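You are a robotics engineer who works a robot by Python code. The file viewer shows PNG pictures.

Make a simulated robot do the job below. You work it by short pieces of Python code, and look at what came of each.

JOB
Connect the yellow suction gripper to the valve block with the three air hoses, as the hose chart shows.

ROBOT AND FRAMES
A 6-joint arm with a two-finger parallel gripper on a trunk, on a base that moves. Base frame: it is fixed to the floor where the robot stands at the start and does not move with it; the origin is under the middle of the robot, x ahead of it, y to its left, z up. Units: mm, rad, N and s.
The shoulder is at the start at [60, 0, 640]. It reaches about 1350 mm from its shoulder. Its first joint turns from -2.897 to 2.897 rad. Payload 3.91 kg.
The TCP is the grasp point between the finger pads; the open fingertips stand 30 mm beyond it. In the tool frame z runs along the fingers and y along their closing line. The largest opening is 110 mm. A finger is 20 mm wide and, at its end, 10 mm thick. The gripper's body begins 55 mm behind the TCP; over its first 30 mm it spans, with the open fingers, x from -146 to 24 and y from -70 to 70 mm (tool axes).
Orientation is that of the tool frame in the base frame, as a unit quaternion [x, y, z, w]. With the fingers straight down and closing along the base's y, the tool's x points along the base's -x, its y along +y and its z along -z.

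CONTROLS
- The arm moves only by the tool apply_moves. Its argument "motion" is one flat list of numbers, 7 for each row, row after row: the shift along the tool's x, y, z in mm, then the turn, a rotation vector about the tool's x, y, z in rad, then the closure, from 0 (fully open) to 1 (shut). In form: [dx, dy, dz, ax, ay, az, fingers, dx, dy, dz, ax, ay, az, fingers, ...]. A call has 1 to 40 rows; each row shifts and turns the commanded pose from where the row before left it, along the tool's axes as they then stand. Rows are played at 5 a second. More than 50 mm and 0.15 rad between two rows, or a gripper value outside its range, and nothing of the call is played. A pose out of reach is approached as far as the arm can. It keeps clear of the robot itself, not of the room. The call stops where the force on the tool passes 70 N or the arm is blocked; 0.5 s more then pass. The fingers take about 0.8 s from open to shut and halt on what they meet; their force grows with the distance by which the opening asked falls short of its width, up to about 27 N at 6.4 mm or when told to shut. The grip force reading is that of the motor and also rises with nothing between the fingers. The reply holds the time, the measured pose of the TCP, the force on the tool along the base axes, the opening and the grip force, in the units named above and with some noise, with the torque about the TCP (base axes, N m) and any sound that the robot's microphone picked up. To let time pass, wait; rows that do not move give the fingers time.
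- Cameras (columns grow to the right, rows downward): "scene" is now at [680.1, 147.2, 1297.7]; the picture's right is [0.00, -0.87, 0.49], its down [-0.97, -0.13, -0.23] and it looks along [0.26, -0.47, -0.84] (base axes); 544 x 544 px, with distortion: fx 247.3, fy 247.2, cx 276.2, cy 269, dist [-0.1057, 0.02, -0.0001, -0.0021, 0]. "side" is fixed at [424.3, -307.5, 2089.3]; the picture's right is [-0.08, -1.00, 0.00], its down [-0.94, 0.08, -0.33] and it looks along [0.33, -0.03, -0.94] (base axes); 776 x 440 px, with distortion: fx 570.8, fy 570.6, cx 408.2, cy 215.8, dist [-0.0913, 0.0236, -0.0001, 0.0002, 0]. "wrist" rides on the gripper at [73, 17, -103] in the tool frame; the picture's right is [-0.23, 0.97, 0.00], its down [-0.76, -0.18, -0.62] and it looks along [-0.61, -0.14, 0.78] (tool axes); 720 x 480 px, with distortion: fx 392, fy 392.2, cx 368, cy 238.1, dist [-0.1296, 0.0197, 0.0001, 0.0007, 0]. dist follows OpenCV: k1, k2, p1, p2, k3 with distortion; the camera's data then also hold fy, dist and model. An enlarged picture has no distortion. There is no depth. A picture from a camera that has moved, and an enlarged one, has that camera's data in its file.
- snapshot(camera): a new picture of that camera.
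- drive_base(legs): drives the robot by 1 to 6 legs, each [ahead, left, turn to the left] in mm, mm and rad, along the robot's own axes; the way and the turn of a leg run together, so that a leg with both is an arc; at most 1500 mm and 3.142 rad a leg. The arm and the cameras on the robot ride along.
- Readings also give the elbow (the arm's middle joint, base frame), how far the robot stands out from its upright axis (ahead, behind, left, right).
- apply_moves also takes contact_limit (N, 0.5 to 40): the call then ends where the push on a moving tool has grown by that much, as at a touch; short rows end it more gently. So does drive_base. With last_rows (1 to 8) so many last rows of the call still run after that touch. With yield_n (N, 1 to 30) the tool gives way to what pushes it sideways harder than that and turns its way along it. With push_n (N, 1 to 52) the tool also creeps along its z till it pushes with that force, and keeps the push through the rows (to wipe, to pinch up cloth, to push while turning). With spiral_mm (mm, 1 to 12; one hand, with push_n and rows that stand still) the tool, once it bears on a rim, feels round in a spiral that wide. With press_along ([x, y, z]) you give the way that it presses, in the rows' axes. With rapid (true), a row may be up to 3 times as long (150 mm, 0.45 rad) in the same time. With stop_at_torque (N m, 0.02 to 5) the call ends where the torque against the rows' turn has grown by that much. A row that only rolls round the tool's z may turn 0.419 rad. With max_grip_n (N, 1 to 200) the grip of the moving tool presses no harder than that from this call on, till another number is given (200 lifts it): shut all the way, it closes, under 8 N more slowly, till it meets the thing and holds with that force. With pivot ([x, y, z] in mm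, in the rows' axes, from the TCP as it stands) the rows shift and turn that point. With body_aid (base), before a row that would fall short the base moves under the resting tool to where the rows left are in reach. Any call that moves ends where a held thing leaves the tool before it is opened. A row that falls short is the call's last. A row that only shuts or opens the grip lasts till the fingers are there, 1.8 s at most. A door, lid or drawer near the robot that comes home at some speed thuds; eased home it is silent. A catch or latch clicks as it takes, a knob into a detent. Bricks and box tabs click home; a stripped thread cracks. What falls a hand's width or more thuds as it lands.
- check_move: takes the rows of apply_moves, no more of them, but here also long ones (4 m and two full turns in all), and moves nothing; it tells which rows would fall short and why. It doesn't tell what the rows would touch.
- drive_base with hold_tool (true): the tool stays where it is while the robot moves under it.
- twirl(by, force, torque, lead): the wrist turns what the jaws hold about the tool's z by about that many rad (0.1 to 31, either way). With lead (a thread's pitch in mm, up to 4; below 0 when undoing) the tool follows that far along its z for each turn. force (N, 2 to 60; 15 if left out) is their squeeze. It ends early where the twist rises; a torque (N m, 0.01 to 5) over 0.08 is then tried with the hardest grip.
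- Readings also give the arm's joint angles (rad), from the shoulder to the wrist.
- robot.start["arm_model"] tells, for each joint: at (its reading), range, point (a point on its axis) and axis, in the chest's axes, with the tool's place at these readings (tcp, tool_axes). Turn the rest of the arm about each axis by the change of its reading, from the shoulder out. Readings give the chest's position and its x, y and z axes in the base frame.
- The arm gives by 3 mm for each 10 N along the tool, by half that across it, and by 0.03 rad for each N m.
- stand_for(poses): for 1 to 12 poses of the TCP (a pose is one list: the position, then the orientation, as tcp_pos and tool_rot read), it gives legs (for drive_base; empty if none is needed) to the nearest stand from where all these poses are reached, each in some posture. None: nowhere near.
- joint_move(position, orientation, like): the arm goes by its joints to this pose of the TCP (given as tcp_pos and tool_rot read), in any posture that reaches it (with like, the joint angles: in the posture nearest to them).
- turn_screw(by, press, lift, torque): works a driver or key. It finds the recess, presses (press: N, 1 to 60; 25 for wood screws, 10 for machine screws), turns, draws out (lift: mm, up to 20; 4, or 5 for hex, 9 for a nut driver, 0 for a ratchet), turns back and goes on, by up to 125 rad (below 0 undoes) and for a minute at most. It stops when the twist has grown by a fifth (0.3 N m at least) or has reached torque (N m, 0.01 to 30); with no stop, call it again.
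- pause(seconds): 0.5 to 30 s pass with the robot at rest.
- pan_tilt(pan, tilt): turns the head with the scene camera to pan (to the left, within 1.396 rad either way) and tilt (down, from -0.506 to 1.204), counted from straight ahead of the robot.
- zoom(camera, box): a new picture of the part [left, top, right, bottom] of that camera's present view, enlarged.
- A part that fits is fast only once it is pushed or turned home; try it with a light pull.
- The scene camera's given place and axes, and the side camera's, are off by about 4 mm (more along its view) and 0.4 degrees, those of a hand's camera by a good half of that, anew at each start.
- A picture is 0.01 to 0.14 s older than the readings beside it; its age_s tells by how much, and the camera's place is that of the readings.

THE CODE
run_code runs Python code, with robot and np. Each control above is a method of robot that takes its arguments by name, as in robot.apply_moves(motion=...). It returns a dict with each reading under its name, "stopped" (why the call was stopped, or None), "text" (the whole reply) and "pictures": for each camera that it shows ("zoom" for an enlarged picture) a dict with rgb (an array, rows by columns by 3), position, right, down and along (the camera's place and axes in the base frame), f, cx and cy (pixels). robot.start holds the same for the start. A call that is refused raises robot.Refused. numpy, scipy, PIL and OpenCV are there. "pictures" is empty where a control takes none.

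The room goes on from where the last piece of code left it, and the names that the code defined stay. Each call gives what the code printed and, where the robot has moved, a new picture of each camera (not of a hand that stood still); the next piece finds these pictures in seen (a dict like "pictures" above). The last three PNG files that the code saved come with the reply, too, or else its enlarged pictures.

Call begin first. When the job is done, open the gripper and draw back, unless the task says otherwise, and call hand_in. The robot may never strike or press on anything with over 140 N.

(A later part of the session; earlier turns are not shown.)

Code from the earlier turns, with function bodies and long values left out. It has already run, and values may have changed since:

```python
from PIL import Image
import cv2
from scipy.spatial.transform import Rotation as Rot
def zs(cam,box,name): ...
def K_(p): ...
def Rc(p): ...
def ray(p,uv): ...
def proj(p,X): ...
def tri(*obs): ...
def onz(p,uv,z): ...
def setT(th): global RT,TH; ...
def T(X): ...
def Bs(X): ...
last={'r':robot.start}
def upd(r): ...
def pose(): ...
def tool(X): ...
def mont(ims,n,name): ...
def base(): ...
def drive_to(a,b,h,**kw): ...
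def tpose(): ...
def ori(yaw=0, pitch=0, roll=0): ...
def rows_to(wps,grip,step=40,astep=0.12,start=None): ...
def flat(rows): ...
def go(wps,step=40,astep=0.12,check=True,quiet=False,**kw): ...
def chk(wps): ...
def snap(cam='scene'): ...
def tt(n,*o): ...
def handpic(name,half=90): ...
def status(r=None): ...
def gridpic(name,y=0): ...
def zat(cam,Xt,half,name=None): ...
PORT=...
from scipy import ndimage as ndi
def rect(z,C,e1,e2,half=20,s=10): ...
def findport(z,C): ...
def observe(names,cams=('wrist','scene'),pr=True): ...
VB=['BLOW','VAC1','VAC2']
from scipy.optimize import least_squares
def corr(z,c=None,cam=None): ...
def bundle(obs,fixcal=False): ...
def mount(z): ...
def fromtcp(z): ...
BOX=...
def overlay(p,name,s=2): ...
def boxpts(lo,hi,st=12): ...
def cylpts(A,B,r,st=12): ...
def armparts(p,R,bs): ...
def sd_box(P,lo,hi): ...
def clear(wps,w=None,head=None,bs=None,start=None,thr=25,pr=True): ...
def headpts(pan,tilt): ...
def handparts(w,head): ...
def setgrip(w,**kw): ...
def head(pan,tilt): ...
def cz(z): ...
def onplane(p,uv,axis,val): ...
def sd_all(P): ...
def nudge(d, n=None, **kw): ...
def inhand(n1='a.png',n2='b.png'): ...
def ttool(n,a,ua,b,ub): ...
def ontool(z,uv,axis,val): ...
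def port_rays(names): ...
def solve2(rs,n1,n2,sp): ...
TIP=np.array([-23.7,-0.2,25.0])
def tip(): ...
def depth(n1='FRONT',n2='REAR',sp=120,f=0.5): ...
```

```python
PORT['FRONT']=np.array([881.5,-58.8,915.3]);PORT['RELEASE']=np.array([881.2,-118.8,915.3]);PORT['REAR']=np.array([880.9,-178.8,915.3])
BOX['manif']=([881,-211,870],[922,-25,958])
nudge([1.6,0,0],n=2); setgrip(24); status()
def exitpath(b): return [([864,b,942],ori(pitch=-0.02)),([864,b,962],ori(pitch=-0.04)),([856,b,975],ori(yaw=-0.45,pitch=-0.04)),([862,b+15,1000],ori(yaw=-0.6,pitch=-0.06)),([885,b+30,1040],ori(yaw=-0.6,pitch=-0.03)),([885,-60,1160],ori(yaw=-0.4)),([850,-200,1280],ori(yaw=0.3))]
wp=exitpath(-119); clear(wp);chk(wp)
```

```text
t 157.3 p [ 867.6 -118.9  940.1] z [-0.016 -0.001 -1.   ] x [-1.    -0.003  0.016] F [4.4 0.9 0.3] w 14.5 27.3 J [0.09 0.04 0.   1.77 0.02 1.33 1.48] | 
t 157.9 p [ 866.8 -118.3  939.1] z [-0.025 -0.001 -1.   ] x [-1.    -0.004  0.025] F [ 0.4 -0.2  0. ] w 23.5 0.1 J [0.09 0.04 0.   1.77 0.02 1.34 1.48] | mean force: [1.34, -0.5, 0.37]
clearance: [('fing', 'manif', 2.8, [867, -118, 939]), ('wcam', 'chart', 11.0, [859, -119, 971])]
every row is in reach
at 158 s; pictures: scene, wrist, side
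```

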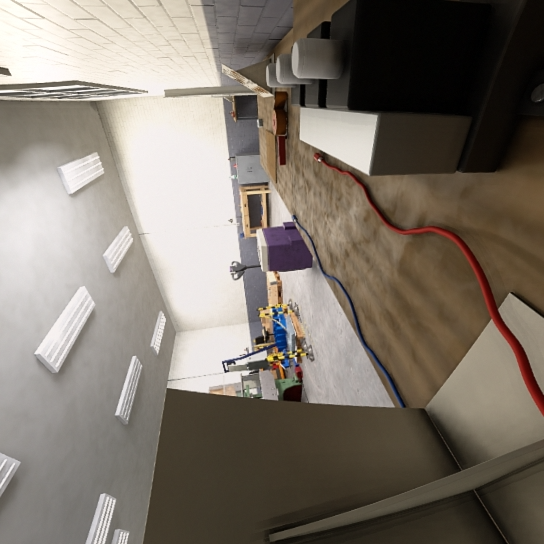

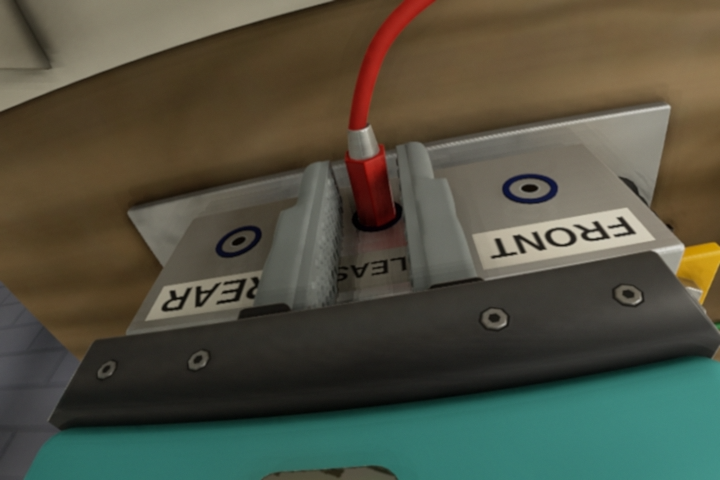

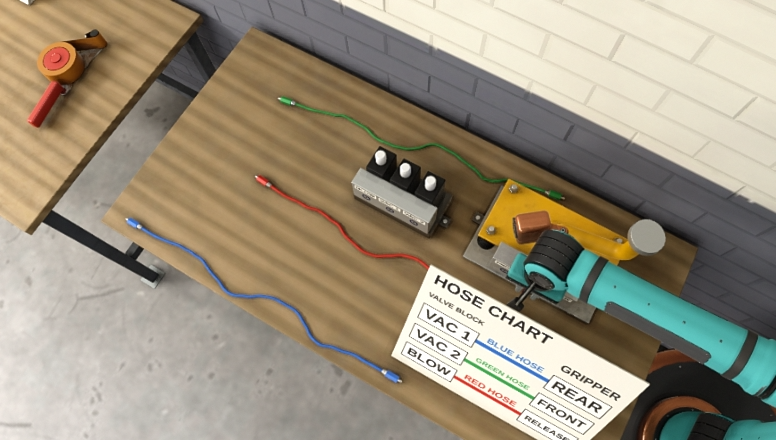

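```python
def exitpath(b): return [([863.5,b,941],ori(pitch=-0.02)),([863.5,b,961],ori(pitch=-0.06)),([857,b+4,968],ori(yaw=-0.45,pitch=-0.08)),([861,b+15,1000],ori(yaw=-0.65,pitch=-0.08)),([885,b+30,1040],ori(yaw=-0.6,pitch=-0.03)),([885,-60,1160],ori(yaw=-0.4)),([850,-200,1280],ori(yaw=0.3))]
wp=exitpath(-119); clear(wp)
r=go(wp[:5],step=10,astep=0.06,contact_limit=5)
if not r['stopped']:
    go(wp[5:6],step=25); head(0,0.3)
    Image.fromarray(snap()['rgb']).save('a.png')
```

```text
clearance: [('fing', 'manif', 2.8, [867, -118, 939]), ('wcam', 'chart', 14.5, [861, -118, 963])]
t 164.4 p [ 885.   -89.2 1041.8] z [-0.024  0.014 -1.   ] x [-0.825  0.564  0.028] F [-0.1 -0.2  0. ] w 23.5 0.0 J [0.12 0.07 0.   1.54 0.02 1.51 2.06] | 
t 165.9 p [ 886.   -60.  1159.6] z [-0.     0.004 -1.   ] x [-0.92   0.393  0.002] F [-0.  -0.5 -0.2] w 23.5 0.1 J [0.1  0.16 0.   1.22 0.   1.76 1.88] |
at 169 s; pictures: scene, wrist, side, a.png
```

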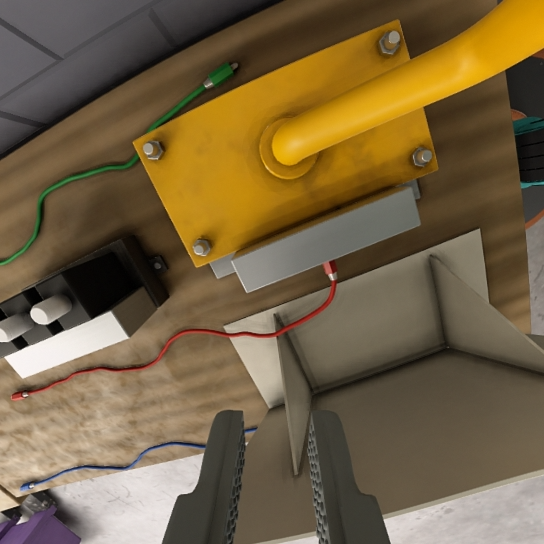

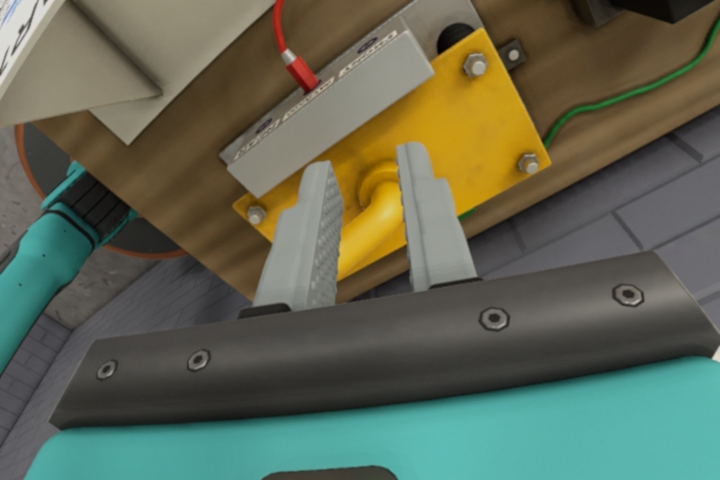

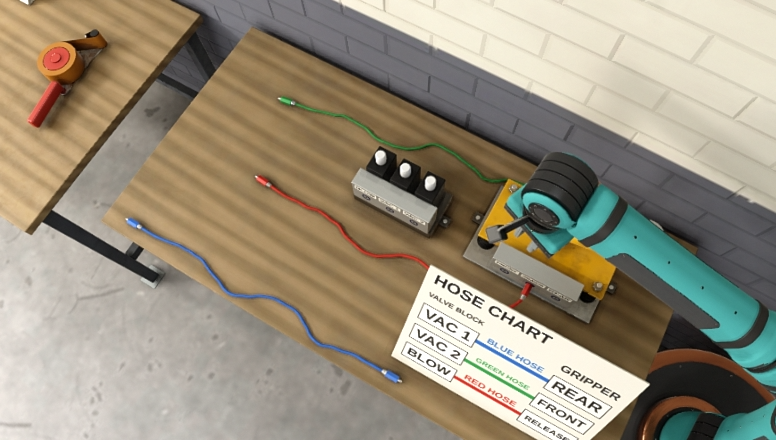

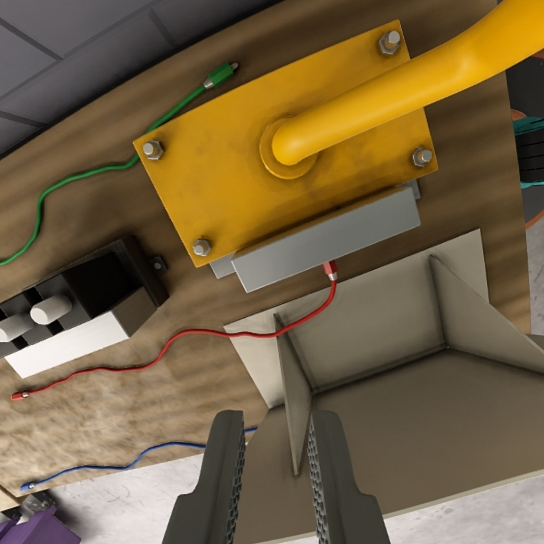

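```python
def tcp_for(P,R,tipv): return np.array(P,float)-R@tipv
for n in VB:
  for hd in[(1.39,0.0),(1.39,0.7),(-1.39,0.7)]:
    for pit in(0.1,0.2):
        R=ori(pitch=pit); c=PORT[n]+[-15,0,0]; p=tcp_for(c,R,[0,0,26.5])
        print(n,hd,pit,end=' ');clear([(p,R)],w=16,head=hd,start=(p-[18,0,0],R),bs=[170,300,0])
wp=[([850,-150,1260],ori(yaw=0.3)),([820,-270,1280],ori(yaw=np.pi/2,pitch=0.1))]
clear(wp);go(wp)
drive_to(170,-800,np.pi/2); drive_to(170,-800,0); drive_to(170,380,0); status()
```

```text
BLOW (1.39, 0.0) 0.1 clearance: [('fing', 'vb', 3.9, [866, 280, 943]), ('head', 'sil2', 13.7, [866, 280, 943])]
BLOW (1.39, 0.0) 0.2 clearance: [('fing', 'vb', 3.7, [864, 280, 943]), ('head', 'sil2', 22.7, [864, 280, 943])]
BLOW (1.39, 0.7) 0.1 clearance: [('fing', 'vb', 3.9, [866, 280, 943]), ('head', 'sil2', 15.0, [866, 280, 943])]
BLOW (1.39, 0.7) 0.2 clearance: [('fing', 'vb', 3.7, [864, 280, 943])]
BLOW (-1.39, 0.7) 0.1 clearance: [('head', 'sil1', 3.8, [866, 280, 943]), ('fing', 'vb', 3.9, [866, 280, 943]), ('head', 'sil2', 14.7, [866, 280, 943])]
BLOW (-1.39, 0.7) 0.2 clearance: [('fing', 'vb', 3.7, [864, 280, 943]), ('head', 'sil1', 14.3, [864, 280, 943]), ('head', 'sil2', 25.0, [864, 280, 943])]
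VAC1 (1.39, 0.0) 0.1 clearance: [('head', 'sil2', 3.3, [866, 220, 943]), ('fing', 'vb', 4.4, [866, 220, 943]), ('head', 'sil1', 13.9, [866, 220, 943])]
VAC1 (1.39, 0.0) 0.2 clearance: [('fing', 'vb', 4.2, [863, 220, 943]), ('head', 'sil2', 12.6, [863, 220, 943]), ('head', 'sil1', 23.0, [863, 220, 943])]
VAC1 (1.39, 0.7) 0.1 clearance: [('head', 'sil2', 4.1, [866, 220, 943]), ('fing', 'vb', 4.4, [866, 220, 943]), ('head', 'sil1', 15.2, [866, 220, 943])]
VAC1 (1.39, 0.7) 0.2 clearance: [('fing', 'vb', 4.2, [863, 220, 943]), ('head', 'sil2', 14.6, [863, 220, 943])]
VAC1 (-1.39, 0.7) 0.1 clearance: [('head', 'sil0', 4.2, [866, 220, 943]), ('fing', 'vb', 4.4, [866, 220, 943]), ('head', 'sil1', 15.0, [866, 220, 943])]
VAC1 (-1.39, 0.7) 0.2 clearance: [('fing', 'vb', 4.2, [863, 220, 943]), ('head', 'sil0', 14.7, [863, 220, 943])]
VAC2 (1.39, 0.0) 0.1 clearance: [('head', 'sil1', 3.4, [865, 160, 943]), ('fing', 'vb', 4.9, [865, 160, 943]), ('head', 'sil0', 14.0, [865, 160, 943])]
VAC2 (1.39, 0.0) 0.2 clearance: [('fing', 'vb', 4.7, [863, 160, 943]), ('head', 'sil1', 12.7, [863, 160, 943]), ('head', 'sil0', 23.0, [863, 160, 943])]
VAC2 (1.39, 0.7) 0.1 clearance: [('head', 'sil1', 4.1, [865, 160, 943]), ('fing', 'vb', 4.9, [865, 160, 943]), ('head', 'sil0', 15.3, [865, 160, 943])]
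VAC2 (1.39, 0.7) 0.2 clearance: [('fing', 'vb', 4.7, [863, 160, 943]), ('head', 'sil1', 14.8, [863, 160, 943])]
VAC2 (-1.39, 0.7) 0.1 clearance: [('fing', 'vb', 4.9, [865, 160, 943]), ('head', 'sil0', 15.1, [865, 160, 943])]
VAC2 (-1.39, 0.7) 0.2 clearance: [('fing', 'vb', 4.7, [863, 160, 943])]
clearance: []
t 172.9 p [ 819.6 -271.3 1279.3] z [ 0.003  0.103 -0.995] x [ 0.    -0.995 -0.103] F [0.4 0.6 0.1] w 23.5 0.0 J [ 0.   -0.17  0.    1.35 -0.    1.86  0.  ] | 
drive None [ 163.452 -798.698    1.581]
drive None [ 167.856 -805.979    0.001]
drive None [181.102 391.275  -0.005]
t 187.4 p [ 697.5  384.7 1279.2] z [ 0.103 -0.003 -0.995] x [-0.995  0.011 -0.103] F [-0.3  0.1 -0.2] w 23.5 0.1 J [ 0.   -0.17  0.    1.34 -0.    1.86  0.  ] |
at 187 s; pictures: scene, wrist, side
```

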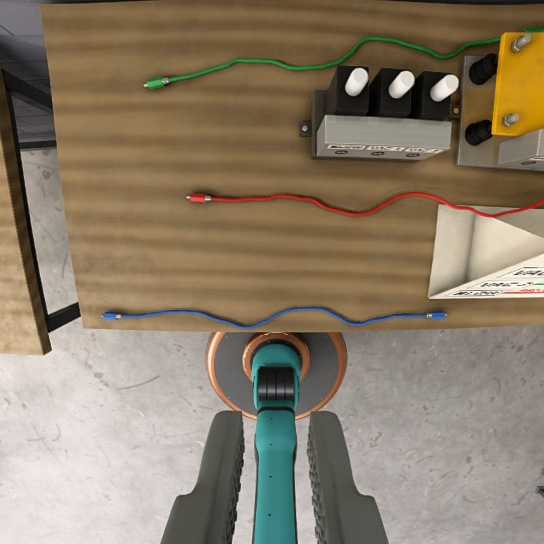

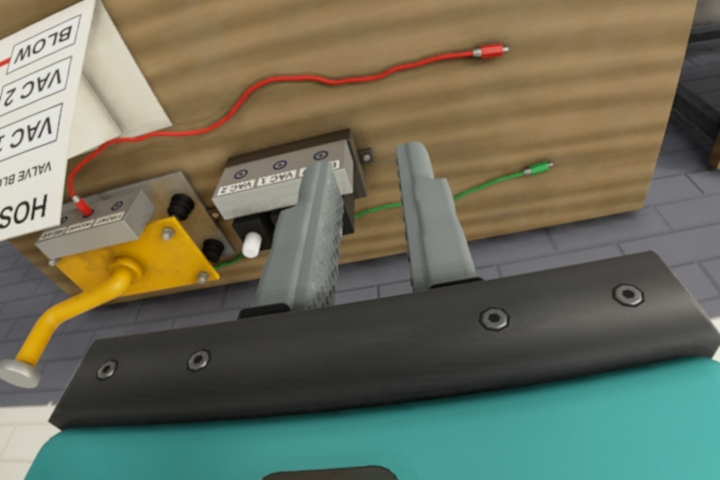

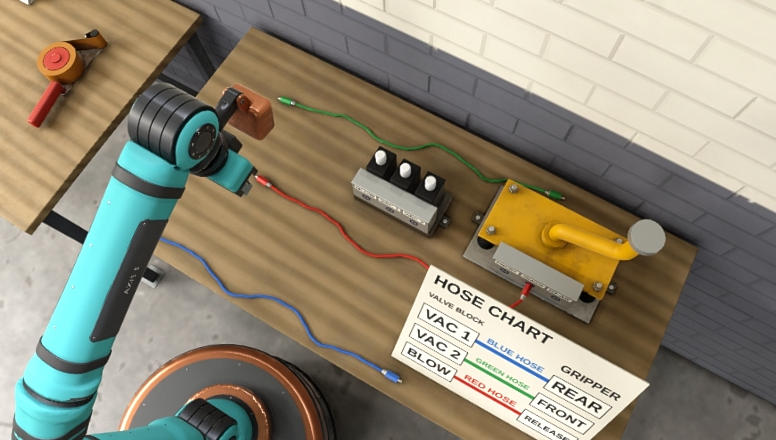

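```python
def colmask(im,col):
    f=im.astype(float)+6; r,g,b=f[...,0],f[...,1],f[...,2]
    return {'red':(r>2.1*g)&(r>2.0*b),'blue':(b>1.35*r)&(b>1.1*g),'green':(g>1.3*r)&(g>1.15*b)}[col]
def plugsil(z,C,col,zax=856):
    im,X=rect(z,[C[0],C[1],zax],[0,-1,0],[-1,0,0],half=36,s=5)
    m=ndi.binary_fill_holes(ndi.binary_closing(colmask(im,col),iterations=2))
    k=cv2.getStructuringElement(cv2.MORPH_ELLIPSE,(47,47)); core=cv2.morphologyEx(m.astype(np.uint8),cv2.MORPH_OPEN,k)>0
    lab,n=ndi.label(core); d=[np.linalg.norm(X[lab==i+1].mean(0)[:2]-np.array(C[:2])) for i in range(n)]
    core=lab==np.argmin(d)+1; mm=m&ndi.binary_dilation(core,iterations=10)
    P=X[mm][:,:2]; c=P.mean(0); w,V=np.linalg.eigh(np.cov((P-c).T))
    return np.array([*c,zax]),V[:,1],np.sqrt(12*w),im
def plugpose(C,col,yaw0):
    upd(robot.pause(seconds=0.5))
    a=zat('wrist',C,65,'a.png'); b=zat('scene',C,65,'b.png'); a_,b_=cz(a),cz(b)
    ca,va,sa,ia=plugsil(a_,C,col); cb,vb,sb,ib=plugsil(b_,C,col)
    X,e=tri((a_,proj(a_,Bs(ca))),(b_,proj(b_,Bs(cb)))); X=T(X)
    ys=[]
    for v in(va,vb):
        y=np.arctan2(v[1],v[0]); y=yaw0+(y-yaw0+np.pi/2)%np.pi-np.pi/2; ys.append(y)
    print('plug',X.round(1),e.round(1),'single',ca.round(1),cb.round(1),'yaw',np.round(ys,3),'size',sa.round(1),sb.round(1))
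    return X,float(np.mean(ys)),a,b
s=seen['scene']; C=T(onz(s,(197,198),856)); d=T(onz(s,(187,197),856))-T(onz(s,(209,199),856)); y0=np.arctan2(d[1],d[0]); print(C,y0)
setgrip(34); head(0,0.4)
R=ori(yaw=y0,pitch=0.2); wp=[([C[0],C[1],1100],R),(tcp_for(C,R,[0,0,100]),R)]
clear(wp); go(wp)
C,y0,za,zb=plugpose(C,'red',y0)
```

```text
[817.465 531.042 856.   ] 1.4555912838889677
clearance: []
t 192.9 p [815.3 514.  954.6] z [ 0.019  0.196 -0.98 ] x [-0.115 -0.974 -0.197] F [ 0.1 -0.1 -0.3] w 33.4 0.0 J [-0.15 -0.03  0.    1.82  0.2   1.3  -1.36] | 
Traceback (most recent call last):
  File "code44", line 27, in <module>
    C,y0,za,zb=plugpose(C,'red',y0)
               ~~~~~~~~^^^^^^^^^^^^
  File "code44", line 16, in plugpose
    ca,va,sa,ia=plugsil(a_,C,col); cb,vb,sb,ib=plugsil(b_,C,col)
                ~~~~~~~^^^^^^^^^^
  File "code44", line 10, in plugsil
    core=lab==np.argmin(d)+1; mm=m&ndi.binary_dilation(core,iterations=10)
              ~~~~~~~~~^^^
ValueError: attempt to get argmin of an empty sequence
at 193 s; pictures: scene, wrist, side, a.png, b.png
```

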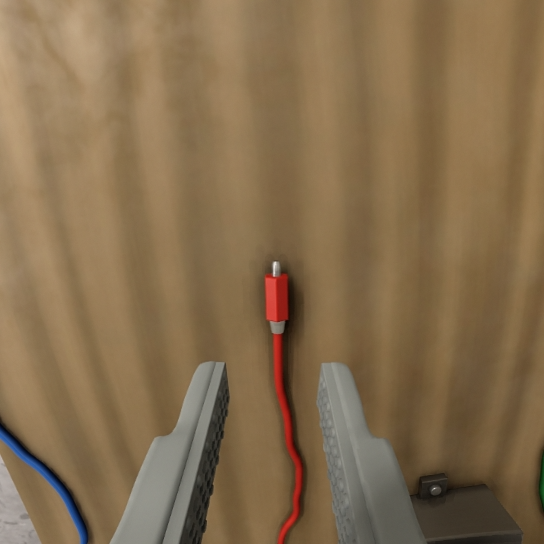

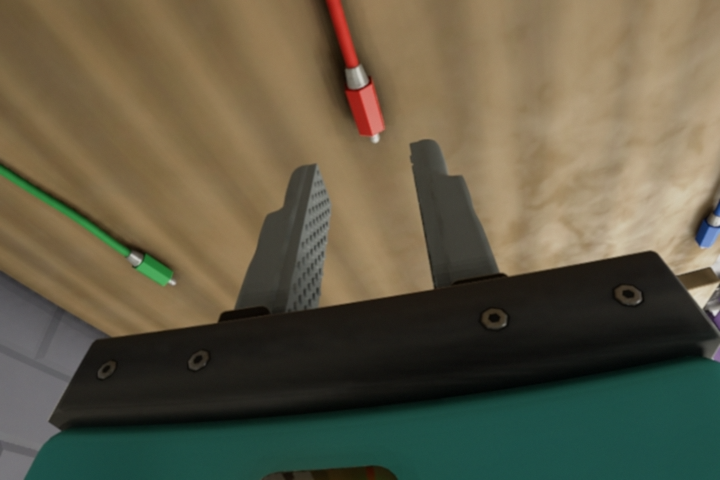

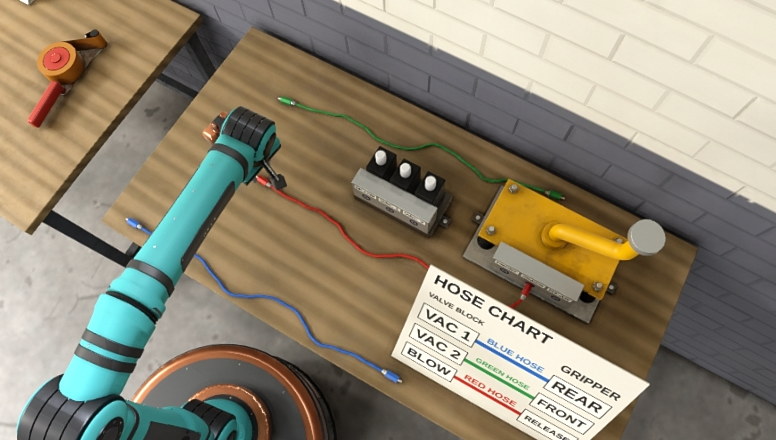

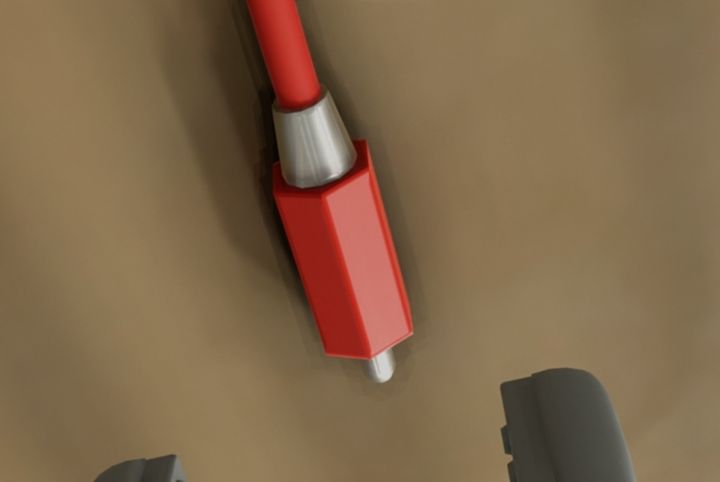

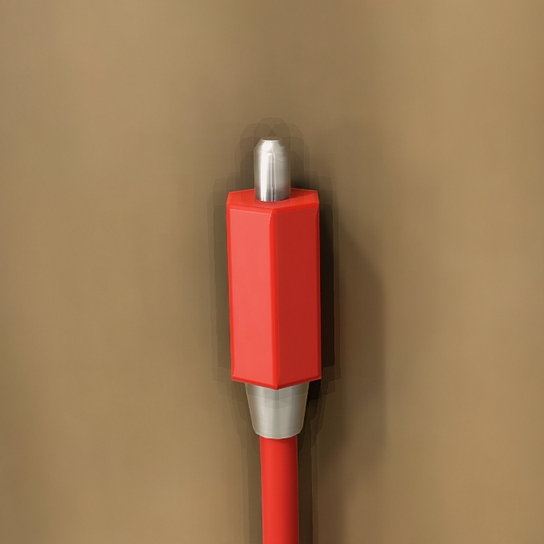

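```python
def colmask(im,col):
    f=im.astype(float)+6; r,g,b=f[...,0],f[...,1],f[...,2]
    return {'red':(r>1.55*g)&(r>1.4*b),'blue':(b>1.2*r)&(b>1.05*g),'green':(g>1.15*r)&(g>1.1*b)}[col]
C,y0,za,zb=plugpose(C,'red',y0)
rf=tt('rf',(cz(za),(371,358)),(cz(zb),(274,210))); rr=tt('rr',(cz(za),(323,196)),(cz(zb),(278,389))); print((rf+rr)/2,np.arctan2(*(rf-rr)[1::-1]))
```

```text
plug [817.8 532.  860.4] [0.3 0.3] single [818.9 534.6 856. ] [817.4 530.7 856. ] yaw [1.473 1.529] size [15.1 30.1] [15.7 30.4]
rf [819.  545.5 864. ] [0.5 0.5]
rr [816.4 518.1 863.7] [0.5 0.5]
[817.677 531.825 863.853] 1.47653726460222
at 194 s; pictures: scene, wrist, side, a.png, b.png
```

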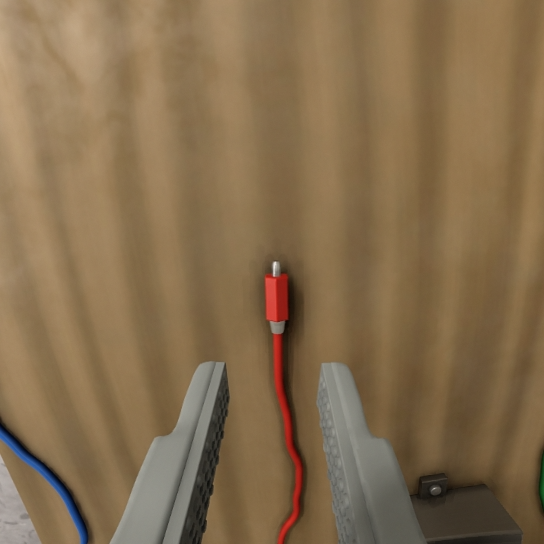

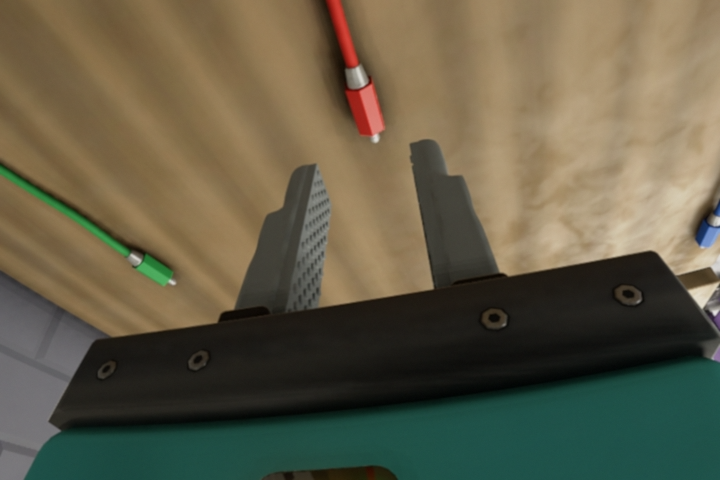

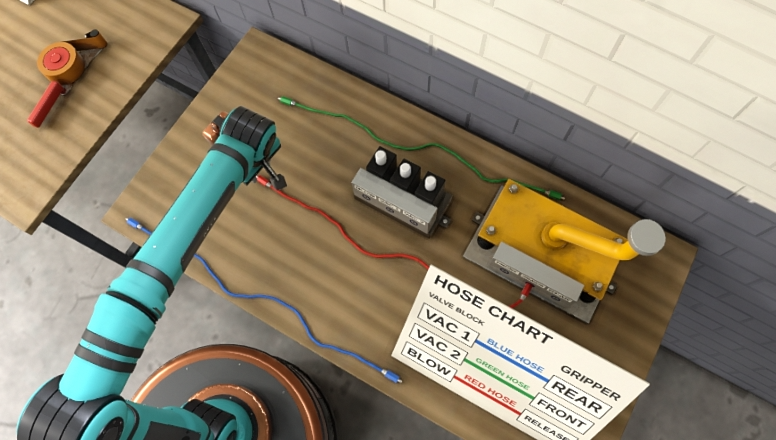

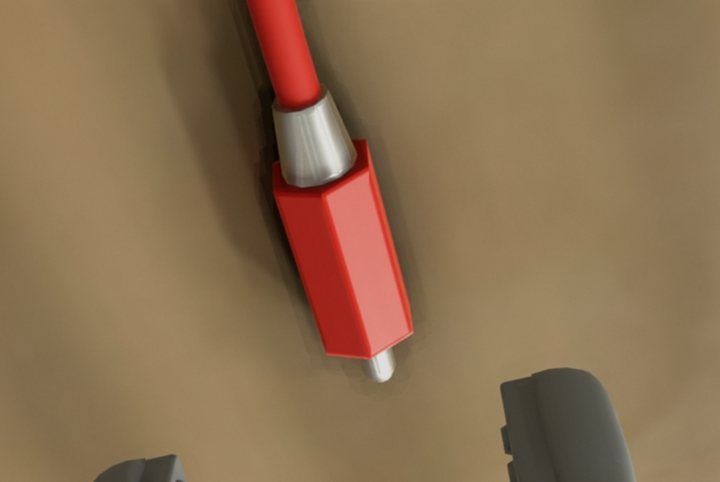

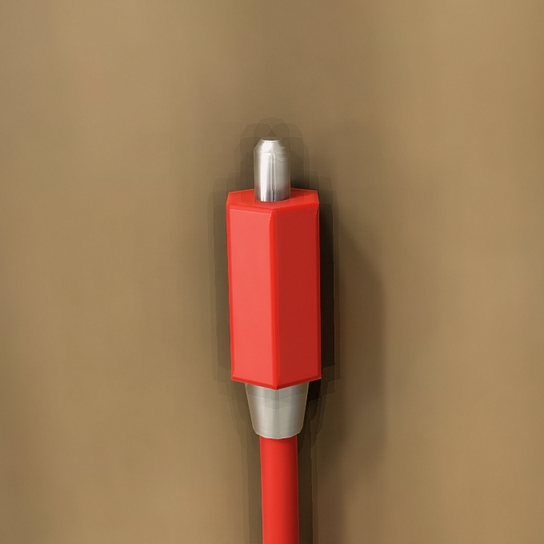

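```python
def goto(p,R,step=12,astep=0.08,fix=1,**kw):
    r=go([(p,R)],step=step,astep=astep,quiet=True,**kw)
    for i in range(fix):
        q,Q=tpose()
        if r['stopped'] or (np.linalg.norm(q-p)<1.2 and np.linalg.norm(Rot.from_matrix(Q.T@R).as_rotvec())<0.008): break
        r=go([(p,R)],step=step,astep=astep,quiet=True,**kw)
    status(r); return r
def pick(C,yaw,pitch,roll=0,xo=-0.5):
    R=ori(yaw=yaw,pitch=pitch,roll=roll); zo=30-(5-10*abs(np.sin(pitch)))/np.cos(pitch)
    p=tcp_for([C[0],C[1],856],R,[xo,0,zo]); clear([(p+[0,0,25],R),(p,R)])
    r=goto(p+[0,0,25],R,step=20)
    r=goto(p+[0,0,5],R,step=7,contact_limit=4)
    if r['stopped']: print('early contact'); return False
    r=nudge([0,0,-9],n=11,contact_limit=3); p2,R2=tpose(); print('touch',(p2-p).round(1))
    if not r['stopped'] or abs(p2[2]-p[2]+1)>3: print('unexpected height'); return False
    nudge([0,0,1.2]); setgrip(21); setgrip(0); status(); return True
ok=pick(C,1.476,0.2)
if ok:
    nudge([0,-10,45],n=4); upd(robot.pause(seconds=0.5)); za,zb=inhand()
```

```text
clearance: [('fing', 'table', 0.9, [817, 526, 882])]
t 195.5 p [815.2 524.7 905.9] z [ 0.019  0.197 -0.98 ] x [-0.085 -0.977 -0.198] F [0.7 0.1 0.7] w 33.4 0.0 J [-0.17 -0.01  0.    1.89  0.2   1.21 -1.39] | 
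t 197.4 p [814.9 525.6 887.3] z [ 0.018  0.202 -0.979] x [-0.093 -0.975 -0.203] F [ 0.1 -0.3  0. ] w 33.4 0.0 J [-0.17  0.    0.    1.92  0.21  1.18 -1.39] | 
t 199.9 p [815.1 525.3 882.3] z [ 0.018  0.202 -0.979] x [-0.093 -0.975 -0.203] F [ 0.2 -1.  -0.1] w 33.4 0.0 J [-0.17  0.    0.    1.93  0.22  1.17 -1.39] | stopped in row 10: the force on the tool changed by as much as was asked; the commanded pose now lies on the row's line, as far along as the tool got
touch [-2.2 -0.9  0. ]
t 200.3 p [816.2 525.3 882.2] z [ 0.018  0.202 -0.979] x [-0.093 -0.975 -0.203] F [0.1 0.3 0.5] w 33.4 0.0 J [-0.17  0.    0.    1.92  0.22  1.17 -1.39] | 
t 201.4 p [816.5 527.1 882. ] z [ 0.017  0.2   -0.98 ] x [-0.093 -0.975 -0.201] F [-0.3  0.5  0.4] w 14.5 27.2 J [-0.17  0.    0.    1.92  0.21  1.17 -1.39] | mean force: [-0.08, -0.56, -0.31]
t 202.6 p [815.3 516.  926.9] z [ 0.018  0.202 -0.979] x [-0.093 -0.975 -0.203] F [-0.3  0.4  0.8] w 14.5 27.0 J [-0.15 -0.02  0.    1.86  0.21  1.25 -1.39] |
at 203 s; pictures: scene, wrist, side, a.png, b.png
```

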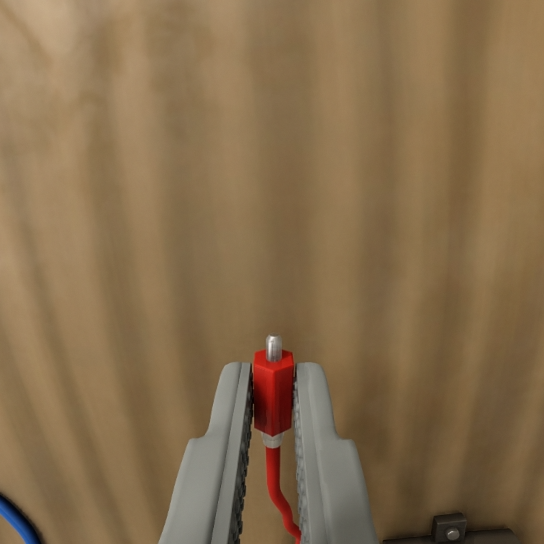

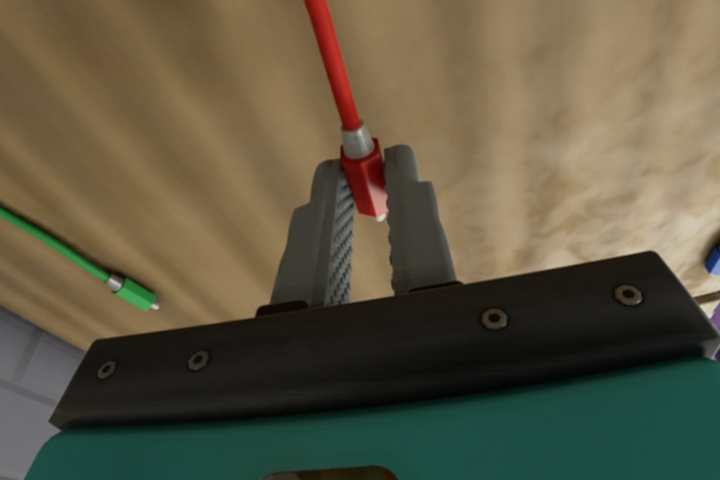

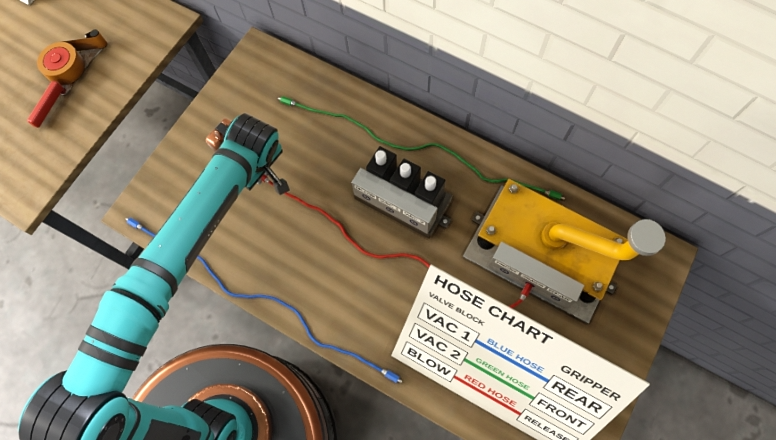

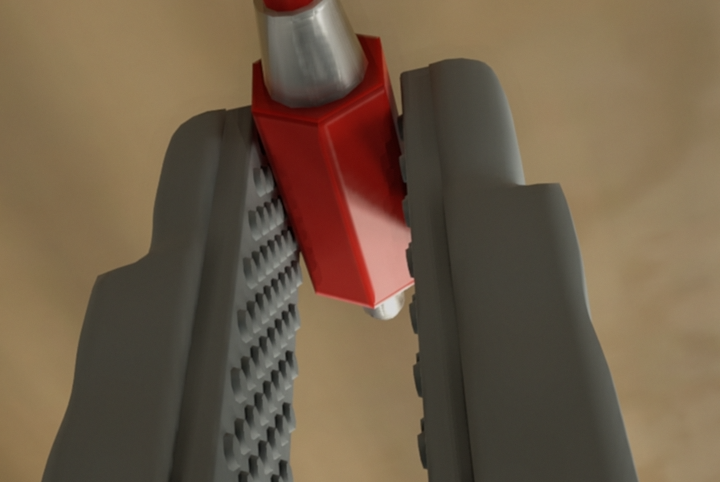

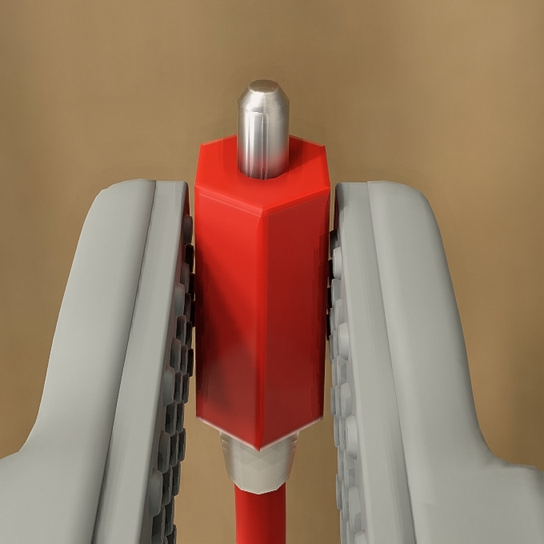

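```python
def settip(rfw,rfs,rrw,rrs):
    global TIP,PIT
    rf=ttool('rf',za,rfw,zb,rfs); rr=ttool('rr',za,rrw,zb,rrs)
    d=rf-rr; print('len',np.linalg.norm(d).round(1),'dir',(d/np.linalg.norm(d)).round(3)); d[1]=0; d/=np.linalg.norm(d)
    dn=np.array([d[2],0,-d[0]]); TIP=rf+9.6*d+8.15*dn; PIT=float(np.arcsin(d[2])); print('TIP',TIP.round(1),'pitch',round(PIT,3))
settip((373,308),(262,211),(320,123),(258,448))
wp=[([790,470,935],ori(yaw=1.05,pitch=0.2)),([765,400,940],ori(yaw=0.55,pitch=0.2))]
clear(wp); go(wp,step=15,contact_limit=6)
```

```text
rf [-13.6   0.5  21.1] [0.7 0.7]
rr [13.2  1.  16.7] [0.7 0.7]
len 27.2 dir [-0.987 -0.018  0.161]
TIP [-21.8   0.5  30.7] pitch 0.161
clearance: []
t 208.8 p [764.2 399.1 939.9] z [ 0.17  0.1  -0.98] x [-0.836 -0.512 -0.197] F [ 0.7 -0.1 -0.3] w 14.5 27.0 J [ 0.02 -0.17  0.    1.99  0.11  1.15 -0.61] |
at 209 s; pictures: scene, wrist, side
```

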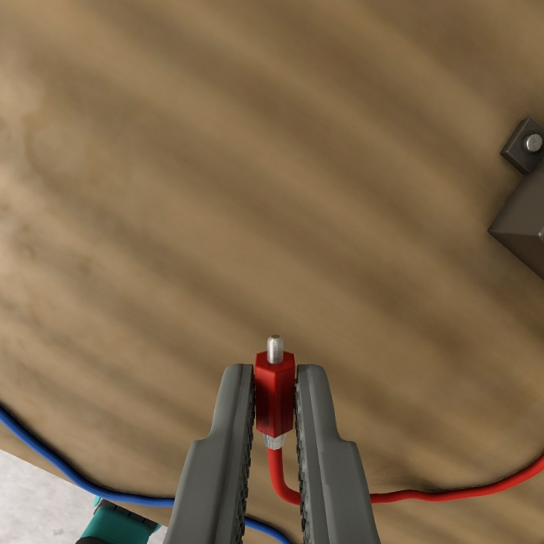

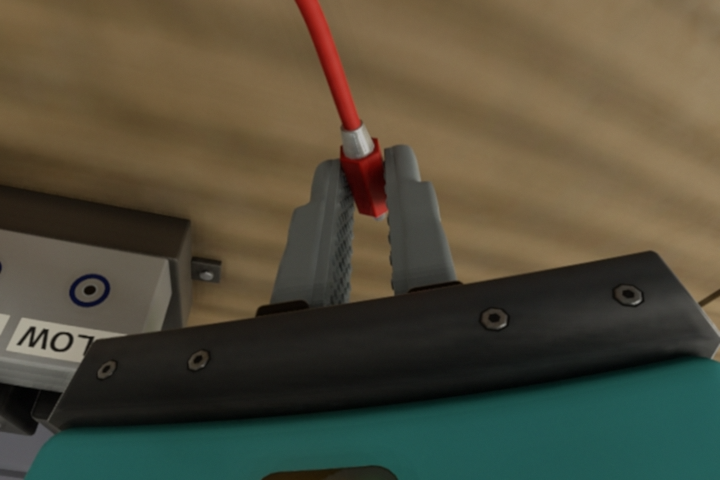

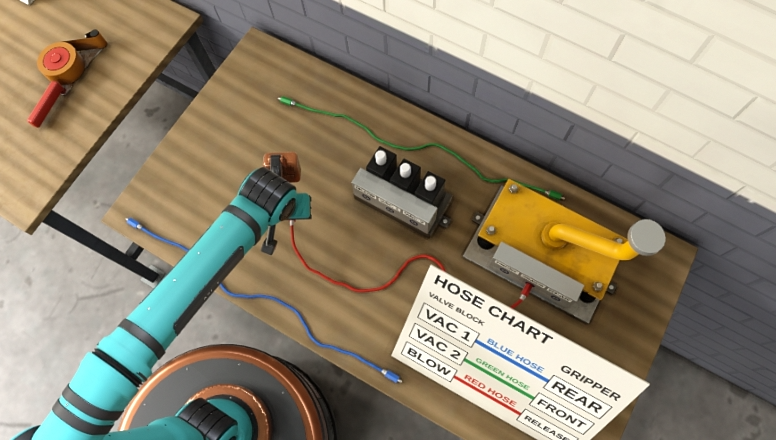

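```python
def settip(rfw,rfs,rrw,rrs,fl,fr):
    global TIP,PIT
    a_=cz(za); b_=cz(zb); R=zb['R']; p=zb['tcp']
    # small turn of the scene camera so that the fingertips fall where they were in the first grip
    ref=np.array([-9.5,-0.2,30.]); o,v1=ray(b_,fl); _,v2=ray(b_,fr); v=(v1+v2)/np.linalg.norm(v1+v2)
    w=p+R@ref-o; w/=np.linalg.norm(w); Q=Rot.from_rotvec(np.cross(v,w)).as_matrix(); print('fix',np.cross(v,w)@R)
    b_['right'],b_['down'],b_['along']=(Q@Rc(b_)).T
    P=[]
    for ua,ub in[(rfw,rfs),(rrw,rrs)]:
        X,e=tri((a_,ua),(b_,ub)); P.append((X-p)@R); print(P[-1].round(1),e.round(1))
    rf,rr=P; d=rf-rr; print('len',np.linalg.norm(d).round(1),'dir',(d/np.linalg.norm(d)).round(3)); d[1]=0; d/=np.linalg.norm(d)
    dn=np.array([d[2],0,-d[0]]); TIP=rf+9.6*d+8.15*dn; PIT=float(np.arcsin(d[2])); print('TIP',TIP.round(1),'pitch',round(PIT,3))
settip((373,308),(262,211),(320,123),(258,448),(188,182),(336,183))
head(1.39,0.7)
Rv=ori(yaw=-0.006,pitch=0.18)
wp=[([785,330,942],ori(yaw=0.2,pitch=0.18)),(tcp_for(PORT['BLOW']-[22,0,0],Rv,TIP),Rv)]
clear(wp); go(wp,step=15,contact_limit=6)
rs=port_rays(VB); print(rs.keys()); P1,P2=solve2(rs,'VAC1','VAC2',60); print(2*P1-P2,tip())
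za2=zat('wrist',tip()+[10,0,0],60,'a.png')
```

```text
fix [ 0.012 -0.004 -0.011]
[-13.9  -0.2  21.5] [0.1 0.1]
[13.   0.1 17.2] [0.1 0.1]
len 27.2 dir [-0.988 -0.013  0.157]
TIP [-22.1  -0.2  31. ] pitch 0.157
clearance: []
t 218.3 p [835.8 279.5 945. ] z [ 0.18   0.004 -0.984] x [-0.984  0.009 -0.18 ] F [-0.4  0.6 -0.8] w 14.5 27.0 J [ 0.19 -0.04  0.    1.85  0.04  1.15 -0.2 ] | 
dict_keys(['VAC2'])
Traceback (most recent call last):
  File "code48", line 19, in <module>
    rs=port_rays(VB); print(rs.keys()); P1,P2=solve2(rs,'VAC1','VAC2',60); print(2*P1-P2,tip())
                                              ~~~~~~^^^^^^^^^^^^^^^^^^^^^
  File "code36", line 10, in solve2
    (o,v1),(_,v2)=rs[n1],rs[n2]; k=v1[2]/v2[2]; s=sp/np.linalg.norm(v1-k*v2); P1,P2=o+s*v1,o+s*k*v2
                  ~~^^^^
KeyError: 'VAC1'
at 219 s; pictures: scene, wrist, side, 392_zoom.png, 394_zoom.png, 396_zoom.png
```

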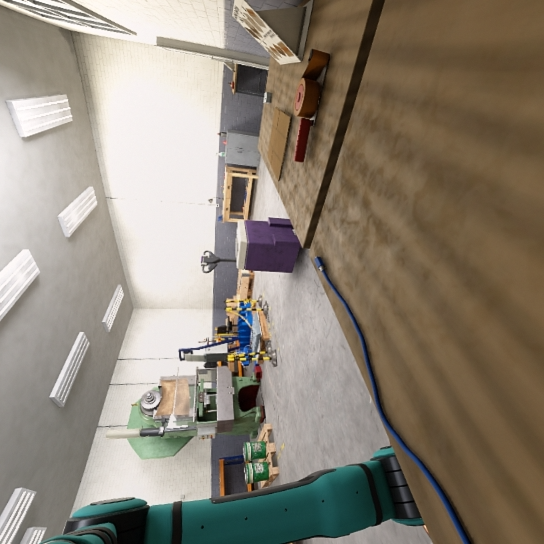

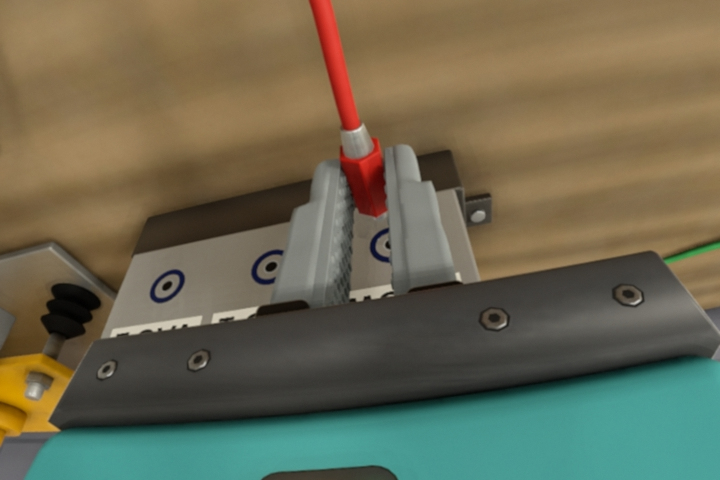

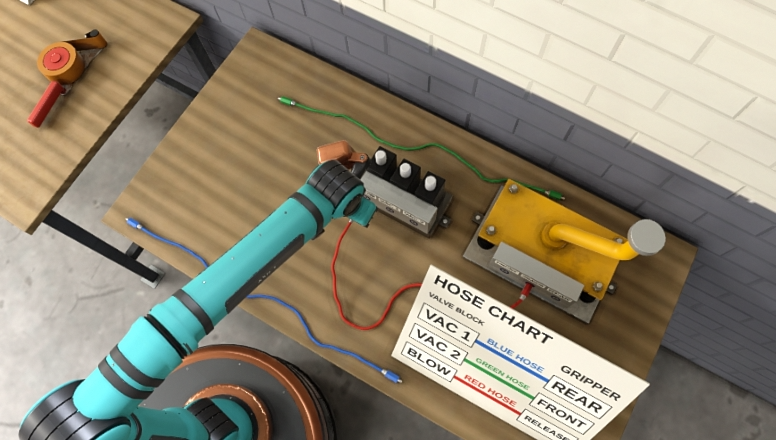

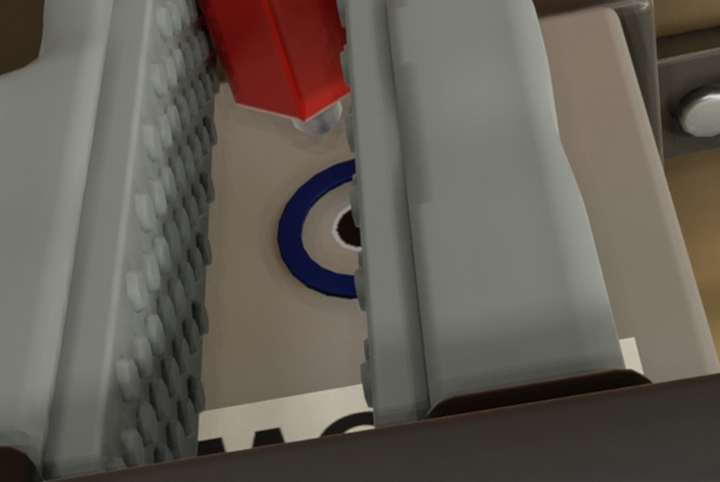

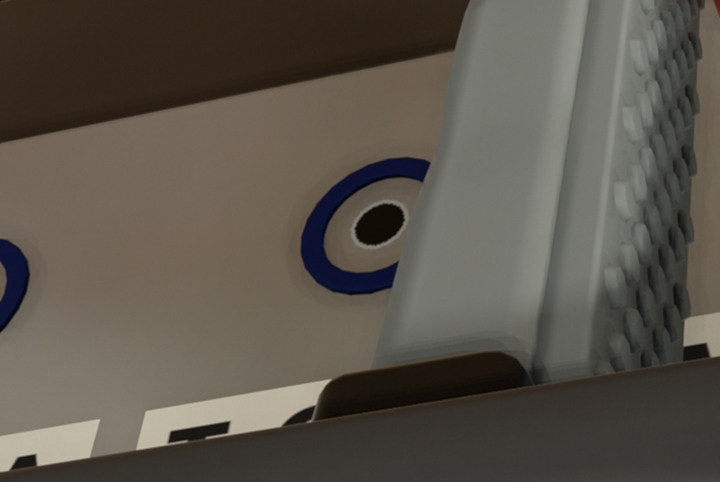

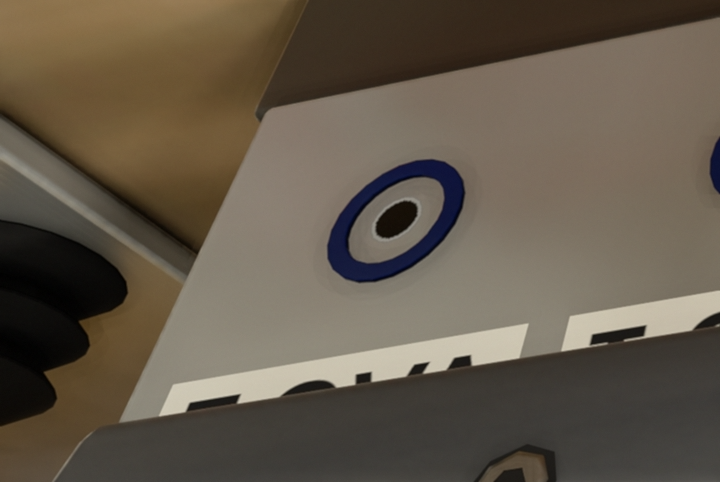

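```python
from scipy.signal import fftconvolve
def findport(z,C,dbg=None):
    s=10; im,X=rect(z,C,[0,-1,0],[0,0,-1],half=20,s=s); f=im.astype(float)+4
    m=(f[...,2]/(f[...,0]+f[...,1])*2>1.45)&(f.mean(2)<95)
    g=np.arange(-13*s,13*s+1)/s; rr=np.hypot(*np.meshgrid(g,g)); k=((rr>7.3)&(rr<10.5))*1.0-((rr<6.6)|((rr>11.3)&(rr<13)))*0.7
    c=fftconvolve(m*1.0,k,mode='same'); cy,cx=np.unravel_index(np.argmax(c),c.shape); sc_=c.max()/(k>0).sum()
    if sc_<0.25: return None
    gi=ndi.gaussian_filter(f.mean(2),1.5); pts=[]
    r=np.arange(0.5,5.6,0.05)
    for t in np.linspace(0,2*np.pi,120,endpoint=False):
        v=ndi.map_coordinates(gi,[cy+r*s*np.sin(t),cx+r*s*np.cos(t)],order=1)
        mb=ndi.map_coordinates(m*1.0,[[cy+9*s*np.sin(t)],[cx+9*s*np.cos(t)]],order=1)[0]
        lo=v[(r>1.5)&(r<2.2)].mean(); hi=np.median(v[r>4.6])
        if mb<0.5 or hi<lo*1.5: continue
        i=np.where((v>(lo+hi)/2)&(r>2.0))[0]
        if len(i) and 2.3<r[i[0]]<4.3: pts.append([cx/s+r[i[0]]*np.cos(t),cy/s+r[i[0]]*np.sin(t)])
    if len(pts)<35: return None
    pts=np.array(pts)
    sol=least_squares(lambda q:np.append(np.hypot(*(pts-q[:2]).T)-q[2],(q[2]-3.17)*4),[cx/s,cy/s,3.17],loss='soft_l1',f_scale=0.08).x
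    P=np.array(C,float)+np.array([0,-(sol[0]-20),-(sol[1]-20)])
    return proj(z,Bs(P)),P,2*sol[2],len(pts)
def measure(names,target,pr=True):
    # ports lie on a level line, 60 mm apart; names run left to right
    upd(robot.pause(seconds=0.5)); rs=[]
    for i,n in enumerate(names):
        if n is None: continue
        z=zat('wrist',PORT[n],60); q=cz(z); o=findport(q,PORT[n])
        if o is not None:
            oo,v=ray(q,o[0]); rs.append((i,T(oo),T(v),min(1,(o[3]/110)**2),n,o[3]))
    it=names.index(target) if target in names else names.index(None)
    def res(q):
        r=[]
        for i,o,v,w,n,k in rs:
            d=q[:3]+(it-i)*60*np.array([-np.sin(q[3]),np.cos(q[3]),q[4]])-o; r+=list((d-v*(d@v))*w/0.1)
        return np.array(r+[(q[3]+0.005)/0.004,q[4]/0.003]+list((q[:3]-PORT[target])/[2.5,5,5]))
    s_=least_squares(res,[*PORT[target],-0.005,0],x_scale=[1,1,1,.01,.01]); q=s_.x; e=q[:3]-tip()
    F=T(last['r']['mean force'])
    if pr: print([(r[4],r[5]) for r in rs],'port',q[:3].round(1),q[3:].round(3),'cost',round(s_.cost,1),'err',e.round(2),'F',F.round(1))
    return e,F
e,F=measure(VB,'BLOW')
nudge(e-[7,0,0],n=4,contact_limit=4)
e,F=measure(VB,'BLOW')
za2=zat('wrist',tip()+[3,0,0],50,'a.png')
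```

```text
[('BLOW', 46), ('VAC1', 80), ('VAC2', 120)] port [883.2 280.7 916.1] [-0.005 -0.   ] cost 0.0 err [19.92  1.22 -2.23] F [ 0.1  0.3 -0.4]
t 220.6 p [848.5 281.6 942.7] z [ 0.18   0.004 -0.984] x [-0.984  0.009 -0.18 ] F [-0.1 -0.1  0.1] w 14.5 26.9 J [ 0.18 -0.02  0.    1.83  0.04  1.15 -0.19] | 
[('BLOW', 54), ('VAC1', 120), ('VAC2', 120)] port [882.8 281.9 915.7] [-0.006 -0.   ] cost 0.3 err [ 7.13  0.65 -0.35] F [ 0.3  0.  -0.2]
at 221 s; pictures: scene, wrist, side, a.png
```

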